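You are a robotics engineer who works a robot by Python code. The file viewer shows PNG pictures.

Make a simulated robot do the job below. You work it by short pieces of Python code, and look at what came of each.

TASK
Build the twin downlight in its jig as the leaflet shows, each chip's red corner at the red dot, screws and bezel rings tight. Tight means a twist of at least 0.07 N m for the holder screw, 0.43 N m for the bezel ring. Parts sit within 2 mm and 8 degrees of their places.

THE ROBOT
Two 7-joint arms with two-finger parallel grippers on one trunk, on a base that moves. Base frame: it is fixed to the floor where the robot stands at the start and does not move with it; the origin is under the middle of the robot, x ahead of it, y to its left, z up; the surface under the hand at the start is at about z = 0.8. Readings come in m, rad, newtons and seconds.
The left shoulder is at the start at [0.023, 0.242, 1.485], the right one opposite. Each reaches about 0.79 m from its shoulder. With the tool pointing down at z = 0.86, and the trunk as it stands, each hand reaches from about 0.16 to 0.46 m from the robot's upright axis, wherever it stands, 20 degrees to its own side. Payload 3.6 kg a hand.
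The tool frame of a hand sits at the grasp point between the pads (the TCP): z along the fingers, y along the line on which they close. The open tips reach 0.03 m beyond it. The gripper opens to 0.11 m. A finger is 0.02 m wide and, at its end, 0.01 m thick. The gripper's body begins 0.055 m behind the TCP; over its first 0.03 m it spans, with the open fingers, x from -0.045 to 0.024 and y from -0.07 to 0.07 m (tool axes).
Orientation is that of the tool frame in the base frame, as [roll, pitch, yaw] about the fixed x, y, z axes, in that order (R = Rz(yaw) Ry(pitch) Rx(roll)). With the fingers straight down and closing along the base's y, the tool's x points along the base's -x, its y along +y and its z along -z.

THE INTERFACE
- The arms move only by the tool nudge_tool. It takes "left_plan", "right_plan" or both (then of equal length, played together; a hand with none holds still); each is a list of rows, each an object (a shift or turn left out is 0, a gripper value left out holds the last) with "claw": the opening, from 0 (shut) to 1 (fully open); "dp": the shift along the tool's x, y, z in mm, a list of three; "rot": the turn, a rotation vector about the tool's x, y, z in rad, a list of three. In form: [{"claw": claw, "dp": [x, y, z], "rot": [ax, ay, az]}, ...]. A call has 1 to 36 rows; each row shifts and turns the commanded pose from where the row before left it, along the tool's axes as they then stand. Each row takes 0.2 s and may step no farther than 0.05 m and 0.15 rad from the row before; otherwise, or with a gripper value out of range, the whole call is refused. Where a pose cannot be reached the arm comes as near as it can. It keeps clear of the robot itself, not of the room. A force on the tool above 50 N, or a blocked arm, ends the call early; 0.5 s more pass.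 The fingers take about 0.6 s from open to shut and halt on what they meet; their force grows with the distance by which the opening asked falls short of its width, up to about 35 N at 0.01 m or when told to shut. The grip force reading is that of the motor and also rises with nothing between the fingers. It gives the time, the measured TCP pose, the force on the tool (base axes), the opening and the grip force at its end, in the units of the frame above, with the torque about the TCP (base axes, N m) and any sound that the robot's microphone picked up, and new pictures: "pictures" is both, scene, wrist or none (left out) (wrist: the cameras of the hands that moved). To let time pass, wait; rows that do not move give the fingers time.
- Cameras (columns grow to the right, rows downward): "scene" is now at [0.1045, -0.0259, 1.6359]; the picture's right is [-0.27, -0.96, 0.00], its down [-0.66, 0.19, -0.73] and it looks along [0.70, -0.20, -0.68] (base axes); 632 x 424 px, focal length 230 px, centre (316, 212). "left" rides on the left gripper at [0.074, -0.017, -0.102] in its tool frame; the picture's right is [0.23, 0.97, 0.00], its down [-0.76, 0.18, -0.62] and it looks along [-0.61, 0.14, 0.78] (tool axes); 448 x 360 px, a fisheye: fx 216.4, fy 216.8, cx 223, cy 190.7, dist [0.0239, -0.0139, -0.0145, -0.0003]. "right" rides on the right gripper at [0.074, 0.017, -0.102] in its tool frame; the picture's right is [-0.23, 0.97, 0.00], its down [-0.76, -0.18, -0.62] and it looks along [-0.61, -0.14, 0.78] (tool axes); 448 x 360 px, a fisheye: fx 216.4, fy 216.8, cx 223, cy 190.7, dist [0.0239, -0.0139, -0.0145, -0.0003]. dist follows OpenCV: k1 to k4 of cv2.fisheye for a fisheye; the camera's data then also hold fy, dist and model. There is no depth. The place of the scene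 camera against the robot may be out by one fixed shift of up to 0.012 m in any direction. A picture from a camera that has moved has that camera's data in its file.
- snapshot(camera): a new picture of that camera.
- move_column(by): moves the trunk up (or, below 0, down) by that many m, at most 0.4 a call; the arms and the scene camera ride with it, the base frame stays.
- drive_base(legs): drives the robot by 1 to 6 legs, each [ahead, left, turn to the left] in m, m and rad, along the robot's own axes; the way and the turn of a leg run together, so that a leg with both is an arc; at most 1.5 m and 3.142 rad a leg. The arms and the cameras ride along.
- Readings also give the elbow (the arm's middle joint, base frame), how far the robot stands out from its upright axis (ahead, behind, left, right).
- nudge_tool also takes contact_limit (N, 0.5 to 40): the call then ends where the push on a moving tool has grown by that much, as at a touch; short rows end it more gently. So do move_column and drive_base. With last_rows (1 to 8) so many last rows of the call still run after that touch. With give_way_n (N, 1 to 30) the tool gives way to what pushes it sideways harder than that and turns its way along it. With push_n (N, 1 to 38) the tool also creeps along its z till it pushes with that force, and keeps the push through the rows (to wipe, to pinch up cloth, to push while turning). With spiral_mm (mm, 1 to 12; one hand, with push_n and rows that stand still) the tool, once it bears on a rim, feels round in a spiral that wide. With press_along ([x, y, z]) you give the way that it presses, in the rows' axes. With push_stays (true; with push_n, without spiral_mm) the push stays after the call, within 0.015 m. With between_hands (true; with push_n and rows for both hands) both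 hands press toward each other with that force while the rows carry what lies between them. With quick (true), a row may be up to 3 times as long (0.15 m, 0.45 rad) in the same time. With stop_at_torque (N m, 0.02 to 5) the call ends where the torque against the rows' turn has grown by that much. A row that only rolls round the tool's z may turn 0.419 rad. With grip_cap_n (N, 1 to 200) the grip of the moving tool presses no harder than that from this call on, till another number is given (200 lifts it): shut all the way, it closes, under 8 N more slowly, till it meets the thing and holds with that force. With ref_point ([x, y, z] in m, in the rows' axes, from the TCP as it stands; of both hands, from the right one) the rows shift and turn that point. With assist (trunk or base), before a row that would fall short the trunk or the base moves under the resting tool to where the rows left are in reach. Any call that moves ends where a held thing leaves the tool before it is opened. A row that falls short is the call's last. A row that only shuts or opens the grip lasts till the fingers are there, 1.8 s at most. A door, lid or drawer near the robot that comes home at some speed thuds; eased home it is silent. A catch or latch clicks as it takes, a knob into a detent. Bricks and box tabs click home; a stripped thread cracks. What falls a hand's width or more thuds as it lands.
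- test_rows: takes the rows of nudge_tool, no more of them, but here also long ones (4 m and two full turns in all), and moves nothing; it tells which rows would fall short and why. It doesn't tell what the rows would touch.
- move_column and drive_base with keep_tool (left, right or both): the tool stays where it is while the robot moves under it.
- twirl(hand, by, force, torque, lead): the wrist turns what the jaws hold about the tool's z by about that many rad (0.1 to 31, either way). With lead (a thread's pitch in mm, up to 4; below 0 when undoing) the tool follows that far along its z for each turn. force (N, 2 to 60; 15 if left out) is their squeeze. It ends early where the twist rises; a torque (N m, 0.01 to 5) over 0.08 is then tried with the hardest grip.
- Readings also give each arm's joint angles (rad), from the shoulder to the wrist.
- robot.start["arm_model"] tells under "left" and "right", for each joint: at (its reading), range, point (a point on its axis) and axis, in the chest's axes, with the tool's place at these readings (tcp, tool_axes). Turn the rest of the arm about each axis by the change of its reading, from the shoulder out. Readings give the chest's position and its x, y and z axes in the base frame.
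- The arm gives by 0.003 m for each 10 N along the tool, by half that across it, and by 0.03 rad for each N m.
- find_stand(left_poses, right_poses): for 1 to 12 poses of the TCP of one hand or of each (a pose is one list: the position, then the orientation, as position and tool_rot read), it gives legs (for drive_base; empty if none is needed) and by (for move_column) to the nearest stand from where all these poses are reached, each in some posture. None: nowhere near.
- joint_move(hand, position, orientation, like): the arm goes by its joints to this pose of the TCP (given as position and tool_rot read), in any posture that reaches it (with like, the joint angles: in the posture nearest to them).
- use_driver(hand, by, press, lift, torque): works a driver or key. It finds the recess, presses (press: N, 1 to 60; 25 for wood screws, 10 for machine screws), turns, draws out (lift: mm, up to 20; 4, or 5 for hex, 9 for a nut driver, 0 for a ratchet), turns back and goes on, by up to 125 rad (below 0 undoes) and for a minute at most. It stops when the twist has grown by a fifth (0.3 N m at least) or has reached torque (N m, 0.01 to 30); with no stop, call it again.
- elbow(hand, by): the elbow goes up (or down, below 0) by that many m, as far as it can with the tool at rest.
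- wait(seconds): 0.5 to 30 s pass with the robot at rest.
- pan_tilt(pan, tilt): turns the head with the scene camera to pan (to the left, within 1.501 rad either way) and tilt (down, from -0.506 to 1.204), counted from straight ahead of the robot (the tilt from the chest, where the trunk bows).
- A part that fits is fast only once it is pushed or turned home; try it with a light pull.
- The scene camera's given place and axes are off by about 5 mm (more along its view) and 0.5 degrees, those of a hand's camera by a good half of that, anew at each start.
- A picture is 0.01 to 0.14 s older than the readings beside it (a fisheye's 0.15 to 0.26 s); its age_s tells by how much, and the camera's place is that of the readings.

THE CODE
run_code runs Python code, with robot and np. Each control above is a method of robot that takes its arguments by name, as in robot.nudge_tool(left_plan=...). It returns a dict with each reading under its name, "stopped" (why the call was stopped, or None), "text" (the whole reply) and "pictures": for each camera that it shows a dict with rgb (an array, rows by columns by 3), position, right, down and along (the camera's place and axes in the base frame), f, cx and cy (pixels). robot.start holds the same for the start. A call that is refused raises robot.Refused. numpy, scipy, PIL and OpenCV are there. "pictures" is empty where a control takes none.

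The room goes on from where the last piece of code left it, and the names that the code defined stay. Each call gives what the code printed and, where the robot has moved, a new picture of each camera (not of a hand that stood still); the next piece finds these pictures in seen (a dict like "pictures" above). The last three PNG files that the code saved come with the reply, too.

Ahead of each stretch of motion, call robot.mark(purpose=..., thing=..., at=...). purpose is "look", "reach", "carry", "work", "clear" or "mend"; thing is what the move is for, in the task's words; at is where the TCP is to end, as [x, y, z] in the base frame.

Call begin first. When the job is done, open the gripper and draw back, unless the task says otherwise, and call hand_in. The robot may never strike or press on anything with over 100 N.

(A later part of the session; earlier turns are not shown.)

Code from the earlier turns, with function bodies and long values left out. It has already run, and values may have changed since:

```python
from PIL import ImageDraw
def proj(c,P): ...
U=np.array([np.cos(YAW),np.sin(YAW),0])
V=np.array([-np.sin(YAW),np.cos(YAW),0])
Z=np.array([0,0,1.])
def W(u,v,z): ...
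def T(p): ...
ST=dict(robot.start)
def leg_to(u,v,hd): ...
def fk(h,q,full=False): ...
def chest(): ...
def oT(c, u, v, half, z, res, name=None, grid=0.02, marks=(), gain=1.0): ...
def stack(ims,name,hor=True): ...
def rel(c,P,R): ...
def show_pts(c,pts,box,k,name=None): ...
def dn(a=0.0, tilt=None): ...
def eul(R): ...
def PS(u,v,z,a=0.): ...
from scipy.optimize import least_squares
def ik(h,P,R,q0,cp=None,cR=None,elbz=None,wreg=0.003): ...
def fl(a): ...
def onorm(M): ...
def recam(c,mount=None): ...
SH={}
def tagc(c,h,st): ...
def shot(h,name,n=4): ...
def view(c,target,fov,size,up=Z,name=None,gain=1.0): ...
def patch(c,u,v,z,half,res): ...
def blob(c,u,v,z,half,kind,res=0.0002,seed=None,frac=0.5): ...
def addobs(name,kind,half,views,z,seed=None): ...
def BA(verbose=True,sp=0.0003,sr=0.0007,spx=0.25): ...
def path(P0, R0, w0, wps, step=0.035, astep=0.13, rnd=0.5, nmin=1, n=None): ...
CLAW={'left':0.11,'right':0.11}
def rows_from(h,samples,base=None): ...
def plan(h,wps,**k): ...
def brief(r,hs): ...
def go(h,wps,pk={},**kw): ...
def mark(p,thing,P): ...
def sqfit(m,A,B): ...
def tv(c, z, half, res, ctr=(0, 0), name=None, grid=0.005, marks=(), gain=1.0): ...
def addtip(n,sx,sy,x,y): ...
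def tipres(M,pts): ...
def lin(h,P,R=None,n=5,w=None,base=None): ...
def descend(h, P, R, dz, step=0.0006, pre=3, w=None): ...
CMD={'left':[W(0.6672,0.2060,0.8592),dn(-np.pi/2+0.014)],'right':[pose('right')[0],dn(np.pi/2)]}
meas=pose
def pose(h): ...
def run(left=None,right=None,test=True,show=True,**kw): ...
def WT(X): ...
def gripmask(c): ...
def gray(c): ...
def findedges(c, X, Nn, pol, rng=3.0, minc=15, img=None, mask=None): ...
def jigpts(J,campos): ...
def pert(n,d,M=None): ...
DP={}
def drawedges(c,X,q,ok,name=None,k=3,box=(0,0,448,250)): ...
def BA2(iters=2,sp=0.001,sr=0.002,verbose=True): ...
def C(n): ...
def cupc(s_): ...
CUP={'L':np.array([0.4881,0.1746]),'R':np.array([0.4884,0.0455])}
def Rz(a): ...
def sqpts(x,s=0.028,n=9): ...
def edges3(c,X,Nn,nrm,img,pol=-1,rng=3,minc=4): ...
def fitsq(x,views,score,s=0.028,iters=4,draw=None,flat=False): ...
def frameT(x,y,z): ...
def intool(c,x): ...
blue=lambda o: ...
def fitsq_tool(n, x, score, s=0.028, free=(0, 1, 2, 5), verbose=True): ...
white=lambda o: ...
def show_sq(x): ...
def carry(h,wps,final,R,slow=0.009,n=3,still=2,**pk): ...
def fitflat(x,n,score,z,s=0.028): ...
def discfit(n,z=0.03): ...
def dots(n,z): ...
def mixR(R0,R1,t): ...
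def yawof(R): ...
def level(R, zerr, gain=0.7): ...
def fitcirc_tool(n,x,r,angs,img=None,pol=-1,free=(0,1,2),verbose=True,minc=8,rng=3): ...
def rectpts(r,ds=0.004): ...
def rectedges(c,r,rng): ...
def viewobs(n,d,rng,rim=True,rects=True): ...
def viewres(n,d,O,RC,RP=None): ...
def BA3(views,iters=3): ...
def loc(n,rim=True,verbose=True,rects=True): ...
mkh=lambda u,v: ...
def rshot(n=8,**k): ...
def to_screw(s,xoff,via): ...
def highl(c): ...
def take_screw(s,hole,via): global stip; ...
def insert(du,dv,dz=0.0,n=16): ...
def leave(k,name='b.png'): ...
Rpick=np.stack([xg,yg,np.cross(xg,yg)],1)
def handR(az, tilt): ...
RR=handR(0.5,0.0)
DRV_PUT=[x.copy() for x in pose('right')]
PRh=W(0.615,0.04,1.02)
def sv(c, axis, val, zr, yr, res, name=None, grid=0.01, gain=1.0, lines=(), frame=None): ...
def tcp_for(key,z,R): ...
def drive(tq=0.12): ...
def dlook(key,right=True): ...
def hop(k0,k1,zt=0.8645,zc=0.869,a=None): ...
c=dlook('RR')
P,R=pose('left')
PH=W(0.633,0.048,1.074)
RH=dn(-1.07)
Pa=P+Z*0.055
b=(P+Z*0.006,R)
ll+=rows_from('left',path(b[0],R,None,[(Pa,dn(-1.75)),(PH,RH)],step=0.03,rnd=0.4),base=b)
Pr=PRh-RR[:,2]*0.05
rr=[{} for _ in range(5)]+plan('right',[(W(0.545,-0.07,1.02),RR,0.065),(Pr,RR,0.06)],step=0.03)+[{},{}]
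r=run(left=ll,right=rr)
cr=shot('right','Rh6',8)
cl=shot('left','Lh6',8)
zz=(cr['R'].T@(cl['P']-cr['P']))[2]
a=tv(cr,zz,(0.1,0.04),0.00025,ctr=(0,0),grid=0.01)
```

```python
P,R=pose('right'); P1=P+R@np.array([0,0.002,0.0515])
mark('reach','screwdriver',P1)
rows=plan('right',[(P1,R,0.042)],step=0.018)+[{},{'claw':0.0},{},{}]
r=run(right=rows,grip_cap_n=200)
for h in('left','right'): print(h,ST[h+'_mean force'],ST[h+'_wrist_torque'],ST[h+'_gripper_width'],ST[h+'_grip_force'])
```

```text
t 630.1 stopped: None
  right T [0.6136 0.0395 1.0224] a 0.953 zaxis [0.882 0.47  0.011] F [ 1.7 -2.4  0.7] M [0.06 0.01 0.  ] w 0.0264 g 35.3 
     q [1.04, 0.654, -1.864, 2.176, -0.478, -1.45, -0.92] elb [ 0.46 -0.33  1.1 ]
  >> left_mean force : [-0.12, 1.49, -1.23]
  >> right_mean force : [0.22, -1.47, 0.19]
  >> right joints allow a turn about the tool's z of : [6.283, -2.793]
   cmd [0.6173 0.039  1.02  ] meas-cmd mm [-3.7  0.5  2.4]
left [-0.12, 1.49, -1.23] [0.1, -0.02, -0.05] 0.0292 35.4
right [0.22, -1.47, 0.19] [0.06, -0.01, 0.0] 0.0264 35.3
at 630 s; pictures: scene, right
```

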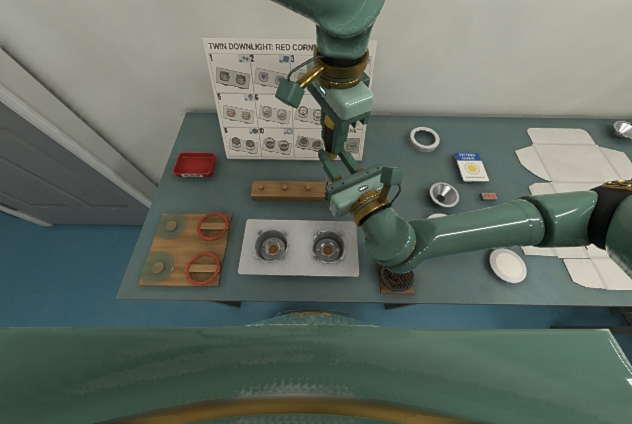

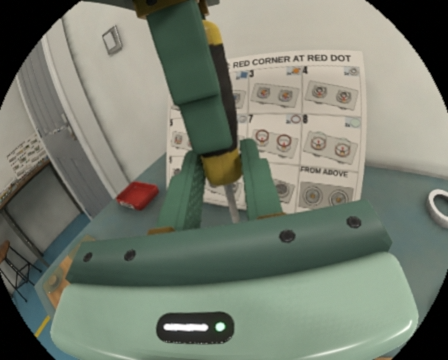

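```python
print(DRV_PUT, T(DRV_PUT[0]) if isinstance(DRV_PUT,(list,tuple)) else T(DRV_PUT)); print(np.round([T(Rpick[:,i]) for i in range(3)],3))
PP=DRV_PUT[0] if isinstance(DRV_PUT,(list,tuple)) else DRV_PUT
P,R=pose('right')
wps=[(W(0.635,-0.06,1.01),mixR(R,Rpick,0.15)),(W(0.70,-0.17,0.97),mixR(R,Rpick,0.65)),(PP+Z*0.07,Rpick),(PP+Z*0.012,Rpick)]
sm=path(P,R,None,wps,step=0.03,astep=0.13)
for p,r_,w in sm: print(np.round(T(p),3),'tip',np.round(T(p+r_@[-0.114,0,0.02]),3),'butt',np.round(T(p+r_@[0.093,0,0.02]),3),'cam',np.round(T(p+r_@[0.074,0.017,-0.102]),3))
print(robot.test_rows(right_plan=rows_from('right',sm))['text'])
```

```text
[array([ 0.66445561, -0.42088712,  0.83262148]), array([[-0.34089354, -0.9399164 , -0.01867479],
       [-0.9385092 ,  0.34140468, -0.05141331],
       [ 0.05469988,  0.        , -0.99850284]])] [ 0.75853874 -0.20800531  0.83262148]
[[-0.051 -0.997  0.055]
 [-0.999  0.051  0.   ]
 [-0.003 -0.055 -0.999]]
[0.62  0.025 1.019] tip [0.634 0.036 0.904] butt [0.641 0.032 1.111] cam [ 0.539 -0.038  1.094]
[ 0.625 -0.003  1.016] tip [0.633 0.012 0.901] butt [ 0.652 -0.002  1.107] cam [ 0.544 -0.063  1.094]
[ 0.63  -0.032  1.013] tip [ 0.632 -0.012  0.899] butt [ 0.663 -0.036  1.102] cam [ 0.55  -0.089  1.094]
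[ 0.635 -0.057  1.01 ] tip [ 0.631 -0.033  0.897] butt [ 0.673 -0.067  1.097] cam [ 0.557 -0.113  1.093]
[ 0.642 -0.071  1.006] tip [ 0.631 -0.041  0.895] butt [ 0.685 -0.089  1.089] cam [ 0.565 -0.124  1.093]
[ 0.648 -0.083  1.002] tip [ 0.632 -0.046  0.893] butt [ 0.696 -0.108  1.08 ] cam [ 0.575 -0.134  1.092]
[ 0.655 -0.094  0.998] tip [ 0.634 -0.05   0.893] butt [ 0.706 -0.127  1.071] cam [ 0.584 -0.143  1.091]
[ 0.662 -0.105  0.994] tip [ 0.637 -0.055  0.892] butt [ 0.715 -0.146  1.061] cam [ 0.594 -0.153  1.09 ]
[ 0.668 -0.117  0.989] tip [ 0.64  -0.059  0.893] butt [ 0.723 -0.166  1.05 ] cam [ 0.605 -0.164  1.089]
[ 0.675 -0.128  0.985] tip [ 0.645 -0.063  0.894] butt [ 0.73  -0.184  1.039] cam [ 0.615 -0.175  1.087]
[ 0.682 -0.139  0.981] tip [ 0.65  -0.068  0.896] butt [ 0.735 -0.203  1.028] cam [ 0.626 -0.186  1.085]
[ 0.689 -0.151  0.977] tip [ 0.657 -0.072  0.898] butt [ 0.74  -0.221  1.016] cam [ 0.637 -0.198  1.083]
[ 0.695 -0.162  0.973] tip [ 0.665 -0.077  0.9  ] butt [ 0.743 -0.238  1.005] cam [ 0.648 -0.211  1.08 ]
[ 0.703 -0.171  0.967] tip [ 0.674 -0.081  0.901] butt [ 0.746 -0.253  0.991] cam [ 0.659 -0.222  1.075]
[ 0.711 -0.177  0.957] tip [ 0.686 -0.081  0.897] butt [ 0.749 -0.263  0.975] cam [ 0.672 -0.229  1.066]
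[ 0.72  -0.183  0.947] tip [ 0.698 -0.082  0.894] butt [ 0.751 -0.272  0.958] cam [ 0.684 -0.237  1.057]
[ 0.728 -0.188  0.937] tip [ 0.712 -0.084  0.891] butt [ 0.753 -0.28   0.941] cam [ 0.697 -0.245  1.047]
[ 0.737 -0.194  0.927] tip [ 0.726 -0.086  0.887] butt [ 0.754 -0.288  0.925] cam [ 0.709 -0.253  1.036]
[ 0.746 -0.2    0.917] tip [ 0.741 -0.089  0.883] butt [ 0.754 -0.294  0.91 ] cam [ 0.721 -0.262  1.025]
[ 0.754 -0.205  0.907] tip [ 0.757 -0.093  0.879] butt [ 0.754 -0.3    0.895] cam [ 0.733 -0.271  1.014]
[ 0.759 -0.208  0.888] tip [ 0.764 -0.095  0.862] butt [ 0.754 -0.302  0.873] cam [ 0.738 -0.275  0.994]
[ 0.759 -0.208  0.859] tip [ 0.764 -0.095  0.833] butt [ 0.754 -0.302  0.844] cam [ 0.738 -0.275  0.965]
[ 0.759 -0.208  0.845] tip [ 0.764 -0.095  0.818] butt [ 0.754 -0.302  0.83 ] cam [ 0.738 -0.275  0.951]
every row is in reach
at 630 s; pictures: scene
```

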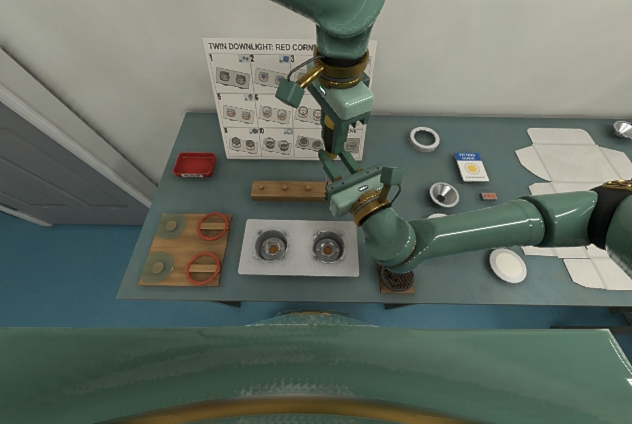

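```python
print(list(SH.keys()))
c=C('Rh5')
I,_=view(c,W(0.84,0.13,0.96),1.15,(1400,1200),name='a.png',gain=1.2)
```

```text
['L0', 'R0', 'L1', 'R1', 'L2', 'R2', 'L3', 'R3', 'L4', 'R4', 'L5', 'L6', 'L7', 'L8', 'L9', 'L10', 'L11', 'L12', 'L13', 'L14', 'L15', 'L16', 'L17', 'L18', 'L19', 'R5', 'L20', 'R6', 'R7', 'R8', 'R9', 'R10', 'R11', 'R12', 'R13', 'R14', 'R15', 'R16', 'R17', 'R18', 'R19', 'R20', 'R21', 'R22', 'R23', 'L21', 'R24', 'L22', 'L23', 'L24', 'L25', 'L26', 'L27', 'L28', 'L29', 'L30', 'L31', 'L32', 'L33', 'L34', 'L35', 'R25', 'L36', 'R26', 'R27', 'R28', 'R29', 'R30', 'R31', 'R32', 'R33', 'R34', 'R35', 'R36', 'R37', 'R38', 'R39', 'R40', 'R41', 'R42', 'R43', 'R44', 'R45', 'R46', 'R47', 'R48', 'R49', 'R50', 'R51', 'R52', 'Rh1', 'Lh1', 'Rh2', 'Lh2', 'Rh3', 'Lh3', 'Lh4', 'Rh4', 'Rh5', 'Lh5', 'Ld1', 'Rd1', 'Ld2', 'Rd2', 'Ld3', 'Rd3', 'Ld4', 'Rd4', 'Ld5', 'Rd5', 'Ld6', 'Rd6', 'Ld7', 'Rd7', 'Ld8', 'Rd8', 'Ld9', 'Rd9', 'Ld10', 'Rd10', 'Rh6', 'Lh6']
at 630 s; pictures: a.png
```

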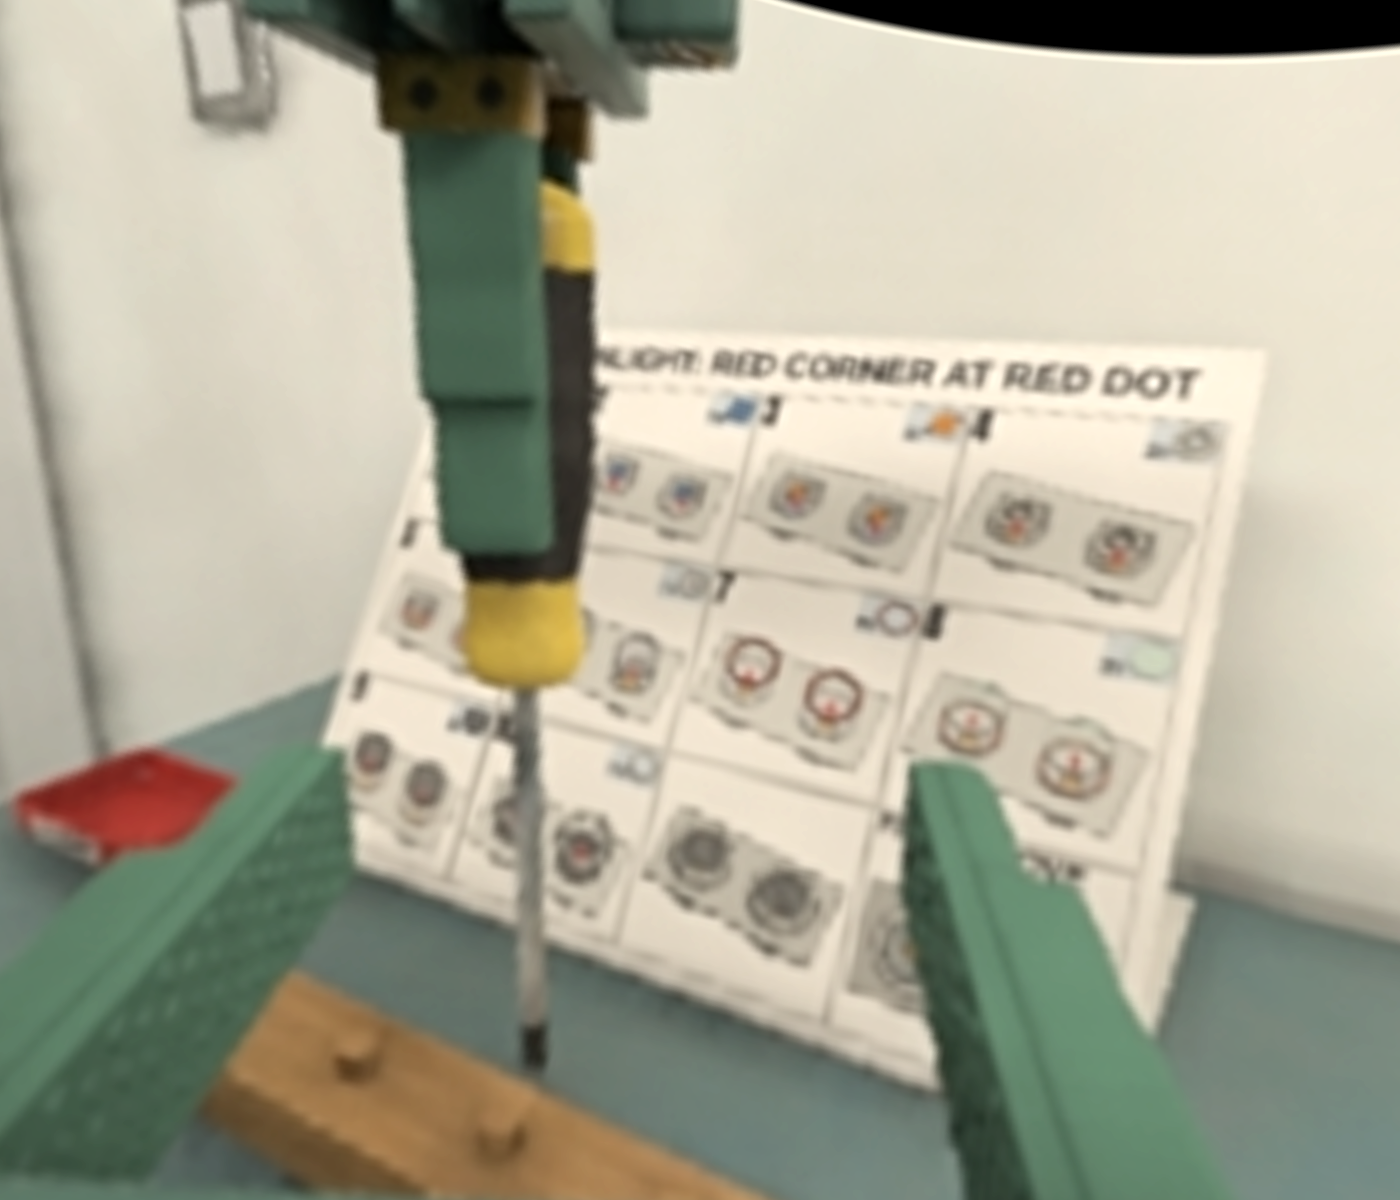

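```python
PL,RL_=pose('left')
PW=W(0.53,0.36,1.0)
ll=[{'claw':0.065/0.11},{}]; CLAW['left']=0.065
ll+=plan('left',[(PL+RL_[:,0]*0.045,RL_,0.07),(W(0.57,0.25,1.06),dn(-1.3),0.09),(PW,dn(-np.pi/2),0.10)],step=0.025)
rr=[{},{},{}]+rows_from('right',sm)+[{},{}]
print(len(ll),len(rr))
mark('carry','screwdriver back to its place',PP)
r=run(left=ll,right=rr)
c=rshot(rim=False); shot('left','L37',8); cl=loc('L37')
zz=0.0205
tv(c,zz,(0.13,0.05),0.0003,grid=0.01,name='a.png')
```

```text
17 28
t 636.5 stopped: None
  left T [0.5314 0.3593 0.9997] a -1.573 zaxis [ 0.002 -0.003 -1.   ] F [ 0.3 -0.6 -0.2] M [-0.03 -0.02  0.02] w 0.1002 g 0.0 
     q [1.943, 1.127, -2.18, 2.302, 1.843, -1.457, 0.0] elb [0.39 0.6  1.29]
  right T [ 0.7532 -0.2108  0.8451] a 1.512 zaxis [-0.    -0.047 -0.999] F [ 0.   0.2 -0.2] M [-0.    0.01  0.01] w 0.0264 g 34.8 
     q [1.016, 0.517, -1.084, 1.007, 1.503, -1.686, -0.578] elb [ 0.49 -0.3   1.1 ]
  >> left_mean force : [-0.18, -0.18, -0.24]
  >> right_mean force : [0.04, -0.06, 0.02]
  >> left joints allow a turn about the tool's z of : [2.967, -2.967]
  >> right joints allow a turn about the tool's z of : [3.491, -2.443]
   cmd [0.53 0.36 1.  ] meas-cmd mm [ 1.4 -0.7 -0.3]
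   cmd [ 0.7585 -0.208   0.8446] meas-cmd mm [-5.4 -2.8  0.5]
R53 true TCP [ 0.7537 -0.2096  0.8455] +- [0.82 0.76 0.83] corr [ 0.5  1.2  0.4  0.4  0.3 -1.5] zaxis [-0.0006 -0.0467 -0.9989] a 1.5101 {'jig': 0, 'block': 0, 'rack': 0, 'lboard': 25} res 0.19
L37 true TCP [0.5306 0.3602 1.0003] +- [0.54 0.7  0.8 ] corr [-0.8  0.9  0.6  0.2 -1.3  0.4] zaxis [ 0.0029 -0.0028 -1.    ] a -1.5722 {'jig': 31, 'block': 0, 'rack': 33, 'lboard': 0} res 0.17
at 637 s; pictures: scene, right, left, a.png
```

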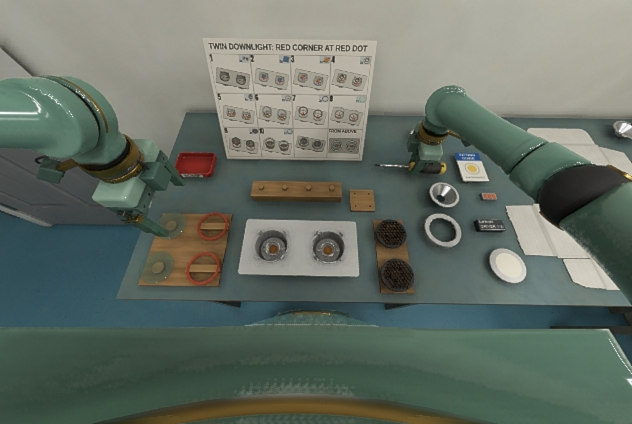

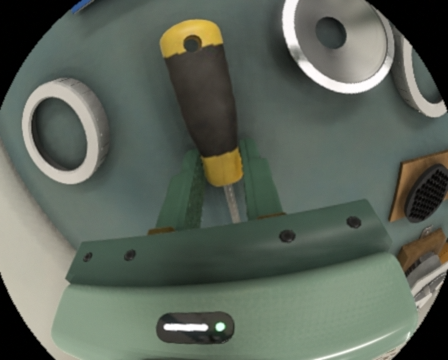

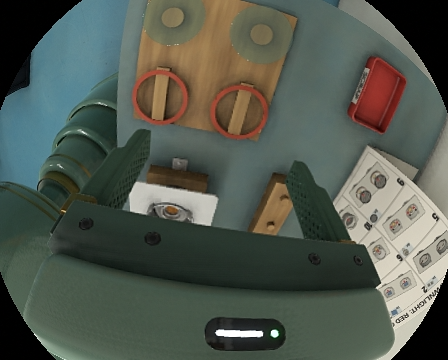

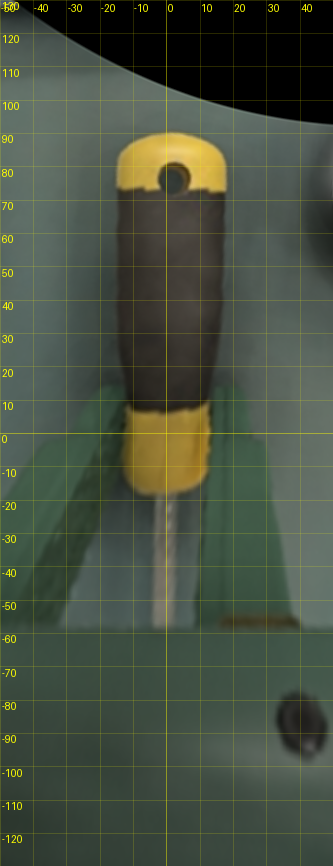

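```python
P,R=pose('right')
rows=descend('right',P-Z*0.009+0.002*U+0.001*V,R,0.005,step=0.0006,pre=2)
r=run(right=rows,contact_limit=2.5)
```

```text
t 640.0 stopped: stopped in row 11 (right hand): the force on the tool changed by as much as was asked; the commanded pose now lies on the row's line, as far along as the tool got
  right T [ 0.7583 -0.2098  0.8329] a 1.512 zaxis [-0.    -0.047 -0.999] F [ 0.  -0.8 -0.6] M [-0.    0.01 -0.01] w 0.0264 g 34.6 
     q [1.012, 0.478, -1.084, 0.93, 1.473, -1.641, -0.628] elb [ 0.49 -0.28  1.1 ]
  >> right joints allow a turn about the tool's z of : [3.665, -2.269]
  >> stopped in row 11 (right hand) : the force on the tool changed by as much as was asked; the commanded pose now lies on the row's line, as far along as the tool got
   cmd [ 0.7605 -0.207   0.8329] meas-cmd mm [-2.3 -2.8  0. ]
at 640 s; pictures: scene, right
```

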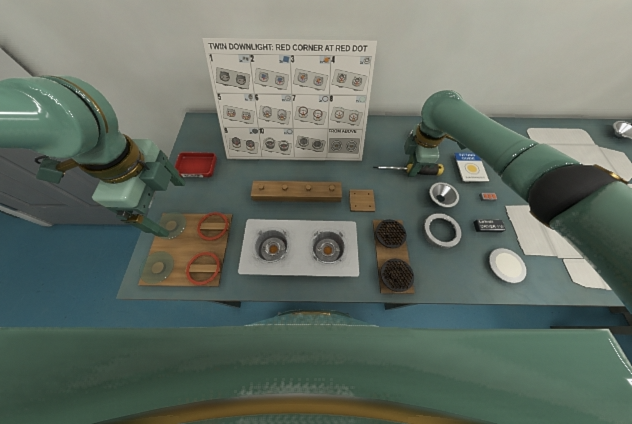

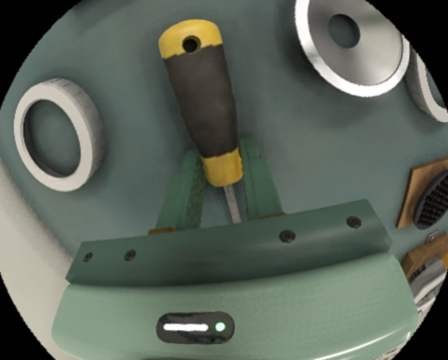

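```python
c=rshot(rim=False)
ims=[]
for n in ['R53','R54','R52','R51','R25','R24','Rd1','Rh5']:
    cc=C(n); print(n,np.round(T(cc['position']),3),np.round(proj(cc,W(0.675,-0.27,0.82)),0))
    I,_=view(cc,W(0.675,-0.27,0.815),2*np.arctan(0.06/np.linalg.norm(cc['position']-W(0.675,-0.27,0.815))),(400,400)); ims.append(I)
stack([stack(ims[:4],None),stack(ims[4:],None)],'a.png',hor=False)
```

```text
R54 true TCP [ 0.7583 -0.2095  0.8331] +- [0.86 0.77 0.8 ] corr [ 0.   0.2  0.2  0.1  1.  -1.1] zaxis [-0.0012 -0.047  -0.9989] a 1.5105 {'jig': 0, 'block': 0, 'rack': 0, 'lboard': 20} res 0.15
R53 [ 0.731 -0.276  0.95 ] [322.  45.]
R54 [ 0.736 -0.275  0.938] [337.  45.]
R52 [ 0.733 -0.274  0.938] [333.  43.]
R51 [ 0.73  -0.273  0.969] [309.  43.]
R25 [ 0.606 -0.147  0.956] [ 92. -40.]
R24 [ 0.614 -0.183  1.015] [132. -18.]
Rd1 [ 0.478 -0.266  1.092] [330. 248.]
Rh5 [ 0.466 -0.1    1.092] [426. 258.]
at 640 s; pictures: a.png
```

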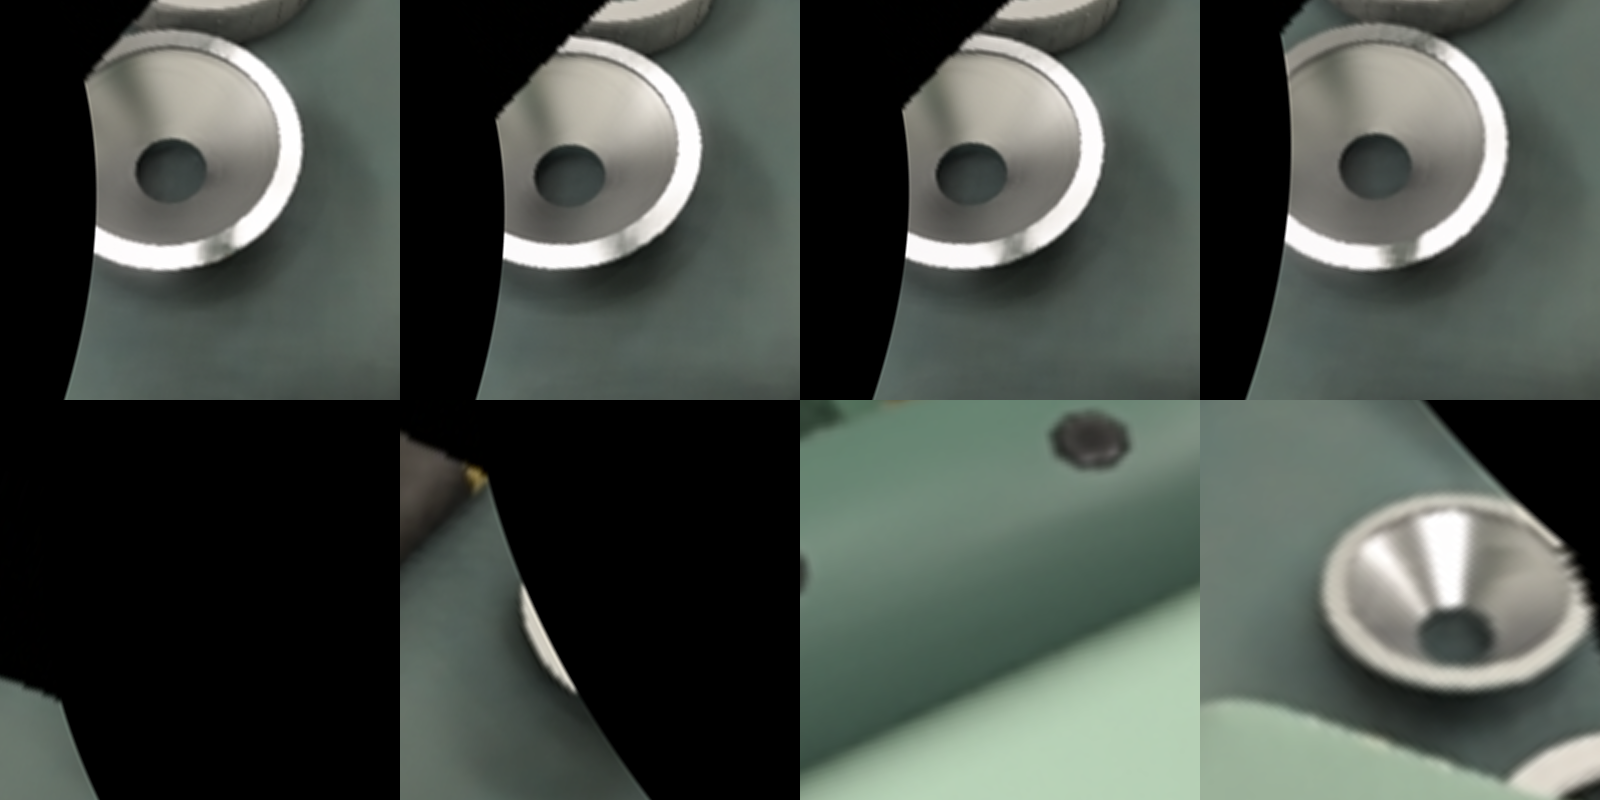

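```python
def vis(c,X):
    q=proj(c,WT(X)); 
    if c.get('model')!='fisheye': return (q[:,0]>3)&(q[:,0]<628)&(q[:,1]>3)&(q[:,1]<420)
    return (np.hypot(q[:,0]-c['cx'],q[:,1]-c['cy'])<222)&(q[:,0]>4)&(q[:,0]<443)&(q[:,1]>4)&(q[:,1]<355)
def fitcirc(names,x0,pol=-1,free=(0,1,2,3),angs=None,imgf=None,rngs=(6,4,2,1.5),minc=6,sel=None,verbose=True):
    angs=np.linspace(0,2*np.pi,120,endpoint=False) if angs is None else angs
    e=np.stack([np.cos(angs),np.sin(angs),0*angs],1); x=np.array(x0,float); free=list(free)
    cs=[C(n) for n in names]; ims=[gray(c) if imgf is None else imgf(c) for c in cs]
    pts=lambda x:x[:3]+x[3]*e
    for rg in rngs:
        O=[]
        for c,im in zip(cs,ims):
            q,nn,ok=edges3(c,pts(x),e,np.array([0,0,1.]),im,pol=pol,rng=rg,minc=minc); ok&=vis(c,pts(x))
            if sel is not None:
                d=T(c['position'])[:2]-x[:2]; d/=np.linalg.norm(d); ok&=sel(e[:,:2]@d)
            O.append((q,nn,ok))
        def f(y):
            x2=x.copy(); x2[free]=y
            return np.concatenate([((proj(c,WT(pts(x2)))-q)*nn).sum(1)[ok] for c,(q,nn,ok) in zip(cs,O)])
        s_=least_squares(f,x[free],loss='soft_l1',f_scale=0.3,x_scale=1e-3); x[free]=s_.x
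    if verbose: print(names,np.round(x,4),'n',[int(o[2].sum()) for o in O],'res %.2f'%(1.5*np.median(abs(s_.fun))))
    return x
def showc(names,circs,half=0.06,size=500,name='a.png',gain=1.0):
    ims=[]; ctr=W(*circs[0][:3]); an=np.linspace(0,2*np.pi,48,endpoint=False)
    for n in names:
        cc=C(n) if isinstance(n,str) else n; up=Z if abs((cc['position']-ctr)[2])/np.linalg.norm(cc['position']-ctr)<0.97 else U
        I,vc=view(cc,ctr,2*np.arctan(half/np.linalg.norm(cc['position']-ctr)),(size,size),up=up,gain=gain); D=ImageDraw.Draw(I)
        for x in circs:
            for p in proj(vc,WT(np.array(x[:3])+x[3]*np.stack([np.cos(an),np.sin(an),0*an],1))): D.ellipse([p[0]-1,p[1]-1,p[0]+1,p[1]+1],fill=(255,0,0))
        ims.append(I)
    stack(ims,name)
x=fitcirc(['R51','R52','R53','R54','Rh5'],[0.668,-0.283,0.824,0.038],rngs=(10,6,3,2,1.5))
xh=fitcirc(['R51','R52','R53','R54','Rh5'],[x[0],x[1],0.801,0.011],pol=1)
showc(['R51','R54','Rh5'],[x,xh])
```

```text
['R51', 'R52', 'R53', 'R54', 'Rh5'] [ 0.6596 -0.2772  0.8188  0.0373] n [54, 41, 49, 41, 0] res 0.69
['R51', 'R52', 'R53', 'R54', 'Rh5'] [ 0.6561 -0.2785  0.7983  0.0124] n [113, 119, 120, 120, 0] res 0.55
at 640 s; pictures: a.png
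```

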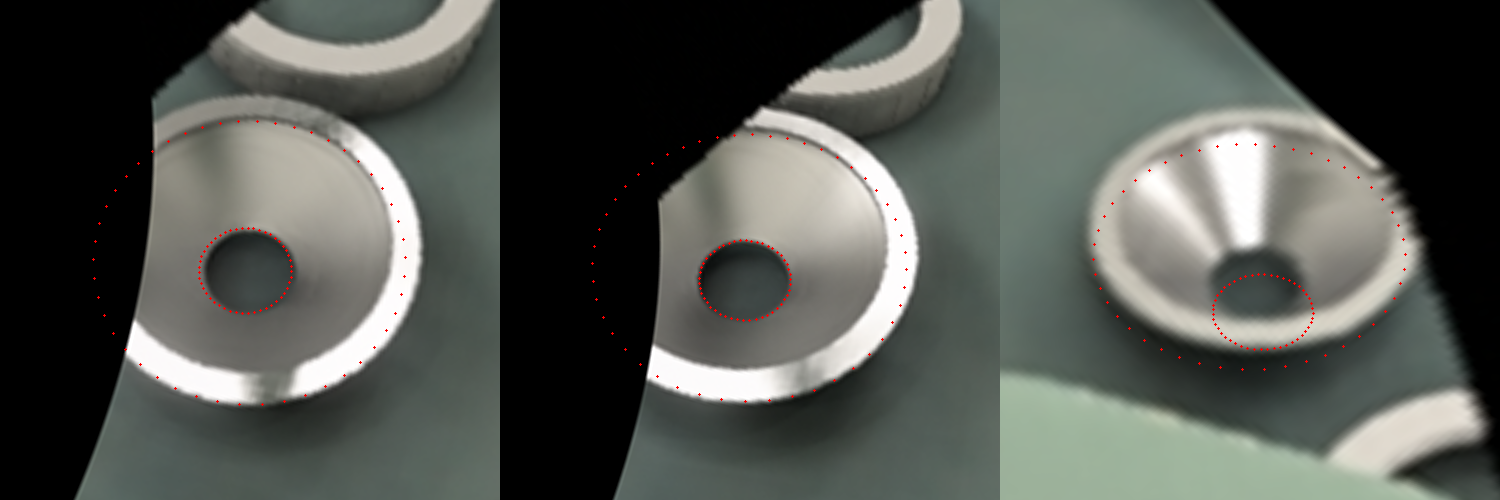

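```python
x=fitcirc(['R51','R52','R53','R54'],[0.6585,-0.2745,0.826,0.038],rngs=(4,3,2,1.5),free=(0,1,3))
x=fitcirc(['R51','R52','R53','R54'],x,rngs=(2,1.5))
xh=fitcirc(['R51','R52','R53','R54'],[x[0],x[1],0.803,0.0115],pol=1,free=(2,3))
showc(['R51','R54','Rh5'],[x,xh])
```

```text
['R51', 'R52', 'R53', 'R54'] [ 0.659  -0.2786  0.826   0.0398] n [69, 57, 64, 57] res 0.60
['R51', 'R52', 'R53', 'R54'] [ 0.655  -0.2786  0.8194  0.0418] n [70, 57, 64, 57] res 0.43
['R51', 'R52', 'R53', 'R54'] [ 0.655  -0.2786  0.7962  0.0126] n [113, 119, 120, 120] res 0.52
at 640 s; pictures: a.png
```

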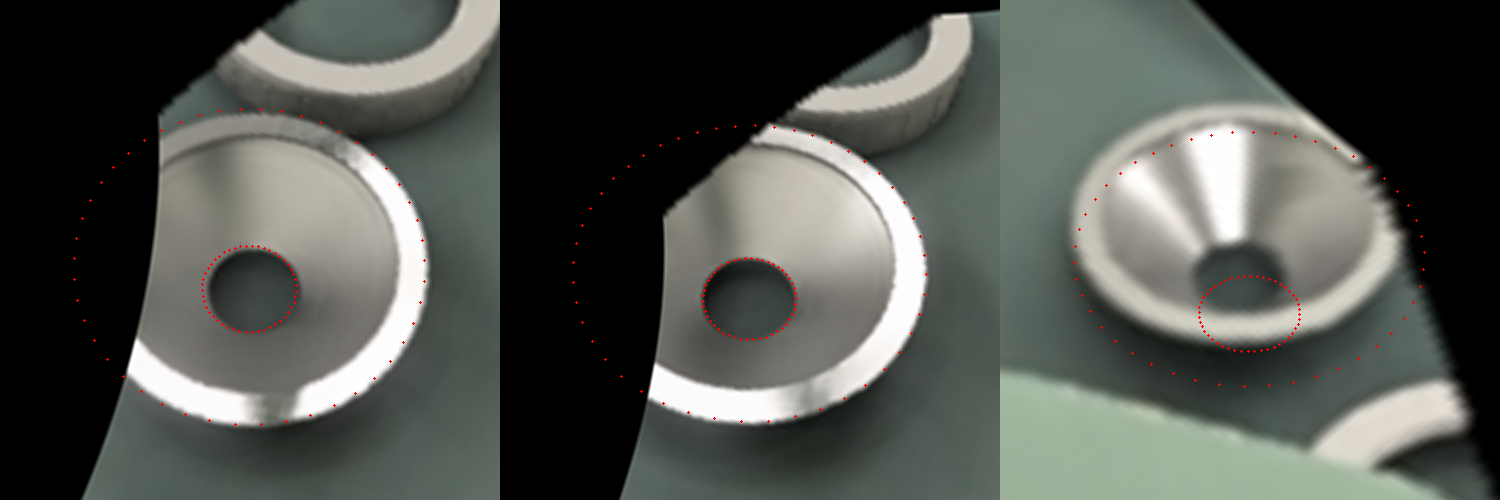

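```python
P,R=pose('right')
mark('clear','screwdriver',P+Z*0.05)
rows=[{'claw':0.042/0.11},{}]; CLAW['right']=0.042
Ph=W(0.662,-0.276,0.885)
rows+=plan('right',[(P+Z*0.05,R,0.05),(Ph+Z*0.01,dn(np.pi/2),0.092),(Ph,dn(np.pi/2),0.092)],step=0.025)+[{},{}]
mark('reach','reflector 1',Ph)
r=run(right=rows)
c=rshot(rim=False)
```

```text
t 643.2 stopped: None
  right T [ 0.6559 -0.2759  0.883 ] a 1.558 zaxis [ 0.007  0.006 -1.   ] F [ 0.   0.2 -0.8] M [-0.03 -0.01 -0.01] w 0.0913 g 0.0 
     q [0.831, 0.96, -1.009, 1.597, 1.649, -1.71, -0.489] elb [ 0.4  -0.4   1.13]
  >> left_mean force : [-0.28, -0.05, 0.13]
  >> right_mean force : [0.16, 0.13, 0.16]
  >> right joints allow a turn about the tool's z of : [3.491, -2.443]
   cmd [ 0.662 -0.276  0.885] meas-cmd mm [-6.1  0.1 -2. ]
R55 true TCP [ 0.656  -0.2754  0.8834] +- [0.98 0.89 0.86] corr [ 0.1  0.6  0.4  0.6  0.3 -0.8] zaxis [ 0.0064  0.0065 -1.    ] a 1.5568 {'jig': 0, 'block': 0, 'rack': 0, 'lboard': 13} res 0.13
at 643 s; pictures: scene, right
```

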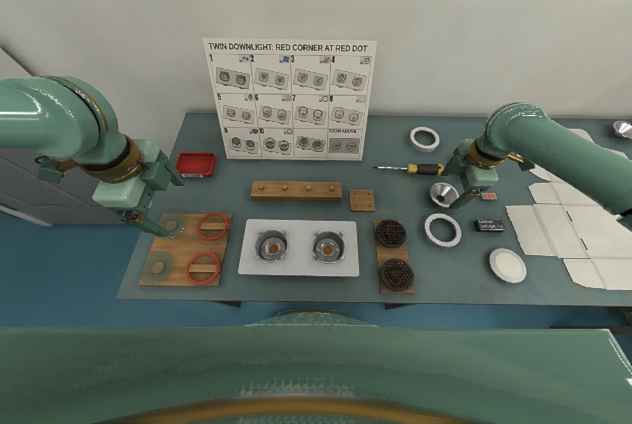

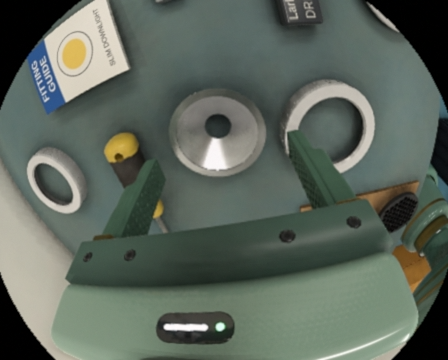

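```python
x=fitcirc(['R55','R51','R53','R54'],[0.661,-0.2775,0.828,0.0385],rngs=(5,3,2,1.5),minc=4)
xh=fitcirc(['R55','R51','R53','R54'],[x[0],x[1],0.804,0.0115],pol=1)
showc(['R55','R54','Rh5'],[x,xh],size=600)
XR1=x.copy()
```

```text
['R55', 'R51', 'R53', 'R54'] [ 0.6593 -0.2783  0.8263  0.0393] n [111, 71, 64, 57] res 0.70
['R55', 'R51', 'R53', 'R54'] [ 0.6594 -0.2782  0.8047  0.0118] n [120, 113, 120, 120] res 0.62
at 643 s; pictures: a.png
```

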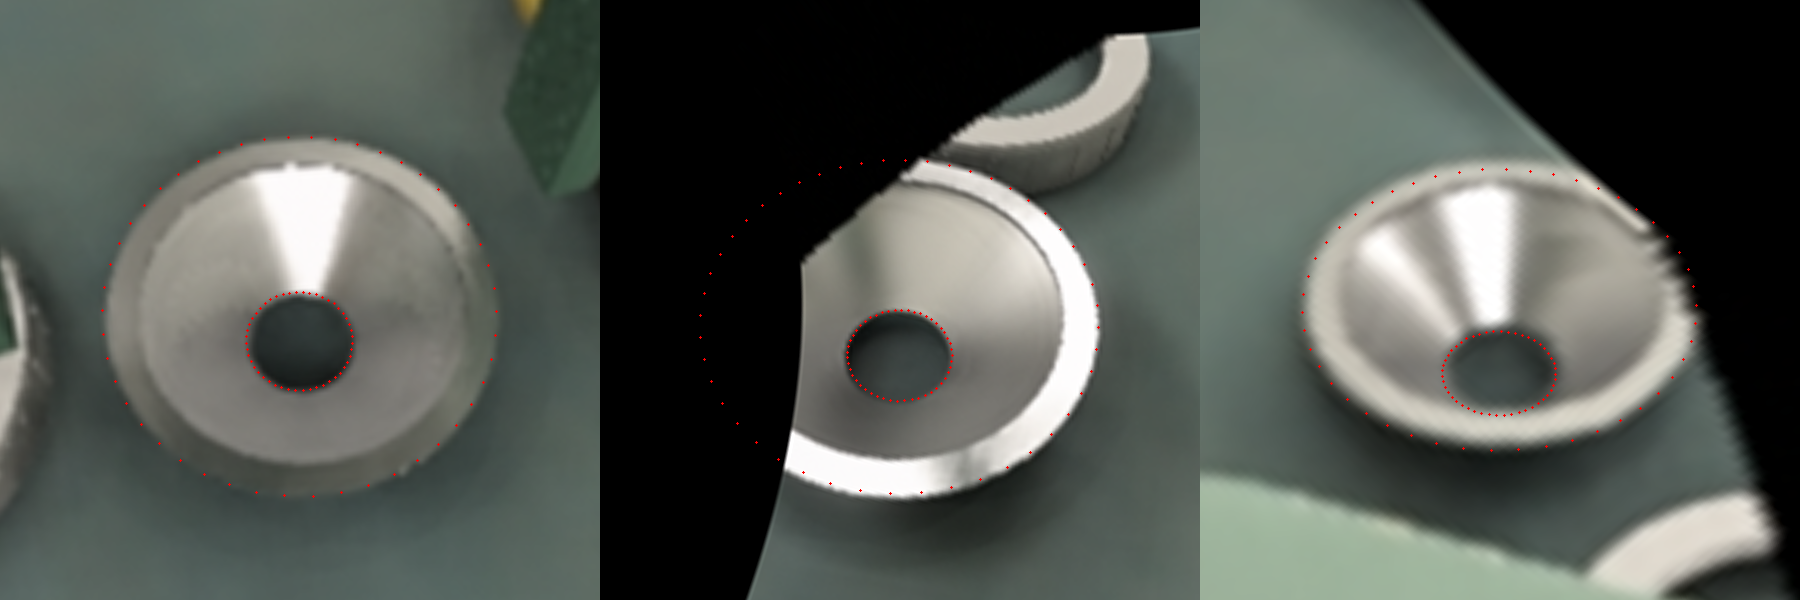

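```python
L=[]
for n in SH:
    if n[0] in 'LR' and n in DP:
        cc=C(n); p=T(cc['position'])
        for k in 'LR':
            d=np.linalg.norm(p-np.array([*CUP[k],0.88]))
            if d<0.2: L.append((round(d,3),n,k,np.round(p-np.array([*CUP[k],0.88]),3)))
L.sort(key=lambda t:t[0])
for l in L: print(l)
```

```text
(np.float64(0.112), 'L18', 'L', array([-0.017, -0.056,  0.096]))
(np.float64(0.114), 'R37', 'R', array([-0.018,  0.037,  0.107]))
(np.float64(0.118), 'L17', 'L', array([-0.017, -0.056,  0.102]))
(np.float64(0.118), 'L32', 'L', array([-0.019, -0.058,  0.101]))
(np.float64(0.118), 'L33', 'L', array([-0.018, -0.058,  0.101]))
(np.float64(0.118), 'L34', 'L', array([-0.018, -0.059,  0.101]))
(np.float64(0.12), 'R31', 'L', array([-0.019, -0.052,  0.107]))
(np.float64(0.12), 'R43', 'R', array([-0.018, -0.053,  0.106]))
(np.float64(0.121), 'L10', 'L', array([-0.018,  0.072,  0.095]))
(np.float64(0.121), 'L11', 'L', array([-0.017,  0.073,  0.095]))
(np.float64(0.121), 'L12', 'L', array([-0.016,  0.073,  0.096]))
(np.float64(0.121), 'L13', 'L', array([-0.017,  0.073,  0.095]))
(np.float64(0.121), 'R36', 'R', array([-0.02 ,  0.038,  0.113]))
(np.float64(0.122), 'L18', 'R', array([-0.017,  0.073,  0.096]))
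(np.float64(0.122), 'R13', 'L', array([ 0.071, -0.019,  0.098]))
(np.float64(0.122), 'R14', 'L', array([ 0.071, -0.02 ,  0.098]))
(np.float64(0.122), 'R15', 'L', array([ 0.07 , -0.019,  0.098]))
(np.float64(0.122), 'R21', 'R', array([ 0.072, -0.018,  0.097]))
(np.float64(0.122), 'R22', 'R', array([ 0.072, -0.019,  0.097]))
(np.float64(0.123), 'L9', 'L', array([-0.016,  0.074,  0.097]))
(np.float64(0.123), 'L31', 'L', array([-0.018, -0.056,  0.108]))
(np.float64(0.124), 'L26', 'L', array([-0.015,  0.072,  0.1  ]))
(np.float64(0.124), 'L34', 'R', array([-0.018,  0.071,  0.101]))
(np.float64(0.125), 'L27', 'L', array([-0.016,  0.073,  0.1  ]))
(np.float64(0.125), 'L32', 'R', array([-0.019,  0.071,  0.101]))
(np.float64(0.125), 'L33', 'R', array([-0.018,  0.071,  0.101]))
(np.float64(0.125), 'R30', 'L', array([-0.017, -0.052,  0.112]))
(np.float64(0.127), 'L17', 'R', array([-0.018,  0.073,  0.102]))
(np.float64(0.127), 'R20', 'R', array([ 0.07 , -0.02 ,  0.104]))
(np.float64(0.127), 'L25', 'L', array([-0.017,  0.072,  0.104]))
(np.float64(0.128), 'R12', 'L', array([ 0.072, -0.019,  0.103]))
(np.float64(0.128), 'R29', 'L', array([-0.017, -0.053,  0.115]))
(np.float64(0.128), 'R42', 'R', array([-0.02 , -0.053,  0.115]))
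(np.float64(0.132), 'L24', 'L', array([-0.016,  0.075,  0.107]))
(np.float64(0.132), 'L31', 'R', array([-0.018,  0.073,  0.108]))
(np.float64(0.133), 'R31', 'R', array([-0.019,  0.077,  0.107]))
(np.float64(0.137), 'L8', 'L', array([-0.015,  0.073,  0.115]))
(np.float64(0.137), 'R30', 'R', array([-0.017,  0.077,  0.112]))
(np.float64(0.139), 'R29', 'R', array([-0.017,  0.076,  0.115]))
(np.float64(0.141), 'R49', 'R', array([-0.018, -0.091,  0.107]))
(np.float64(0.142), 'R37', 'L', array([-0.018, -0.092,  0.107]))
(np.float64(0.146), 'R36', 'L', array([-0.019, -0.091,  0.113]))
(np.float64(0.148), 'R48', 'R', array([-0.019, -0.092,  0.114]))
(np.float64(0.162), 'R14', 'R', array([0.07 , 0.109, 0.098]))
(np.float64(0.163), 'R15', 'R', array([0.07 , 0.11 , 0.098]))
(np.float64(0.164), 'R13', 'R', array([0.071, 0.11 , 0.098]))
(np.float64(0.166), 'L19', 'L', array([-0.019, -0.056,  0.156]))
(np.float64(0.167), 'R12', 'R', array([0.072, 0.11 , 0.103]))
(np.float64(0.168), 'L14', 'L', array([-0.018,  0.072,  0.151]))
(np.float64(0.168), 'R16', 'L', array([ 0.07 , -0.019,  0.152]))
(np.float64(0.172), 'L23', 'L', array([-0.017,  0.074,  0.155]))
(np.float64(0.173), 'L19', 'R', array([-0.019,  0.073,  0.156]))
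(np.float64(0.173), 'R23', 'R', array([ 0.07 , -0.02 ,  0.156]))
(np.float64(0.174), 'R38', 'R', array([-0.015,  0.036,  0.169]))
(np.float64(0.176), 'L35', 'L', array([-0.017, -0.056,  0.166]))
(np.float64(0.176), 'R44', 'R', array([-0.015, -0.052,  0.167]))
(np.float64(0.178), 'L28', 'L', array([-0.016,  0.074,  0.161]))
(np.float64(0.179), 'R32', 'L', array([-0.013, -0.062,  0.168]))
(np.float64(0.181), 'R7', 'R', array([0.071, 0.004, 0.166]))
(np.float64(0.181), 'R32', 'R', array([-0.014,  0.067,  0.168]))
(np.float64(0.182), 'L35', 'R', array([-0.018,  0.073,  0.166]))
(np.float64(0.183), 'R5', 'R', array([ 0.151, -0.04 ,  0.094]))
(np.float64(0.19), 'R8', 'R', array([0.171, 0.053, 0.064]))
(np.float64(0.191), 'R21', 'L', array([ 0.073, -0.147,  0.097]))
(np.float64(0.191), 'R22', 'L', array([ 0.072, -0.148,  0.097]))
(np.float64(0.193), 'R50', 'R', array([-0.016, -0.093,  0.168]))
(np.float64(0.194), 'R38', 'L', array([-0.015, -0.093,  0.169]))
(np.float64(0.195), 'R20', 'L', array([ 0.071, -0.149,  0.104]))
(np.float64(0.198), 'R8', 'L', array([ 0.171, -0.076,  0.064]))
at 643 s; pictures: none, as the robot has not moved
```

```python
cu=CUP['R']
for i,ns in enumerate([['L18','R21'],['R8','R13']]):
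    showc(ns,[[*cu,0.8748,0.036],[*cu,0.889,0.040]],half=0.056,size=900,name='ab'[i]+'.png',gain=1.15)
```

```text
at 643 s; pictures: a.png, b.png
```

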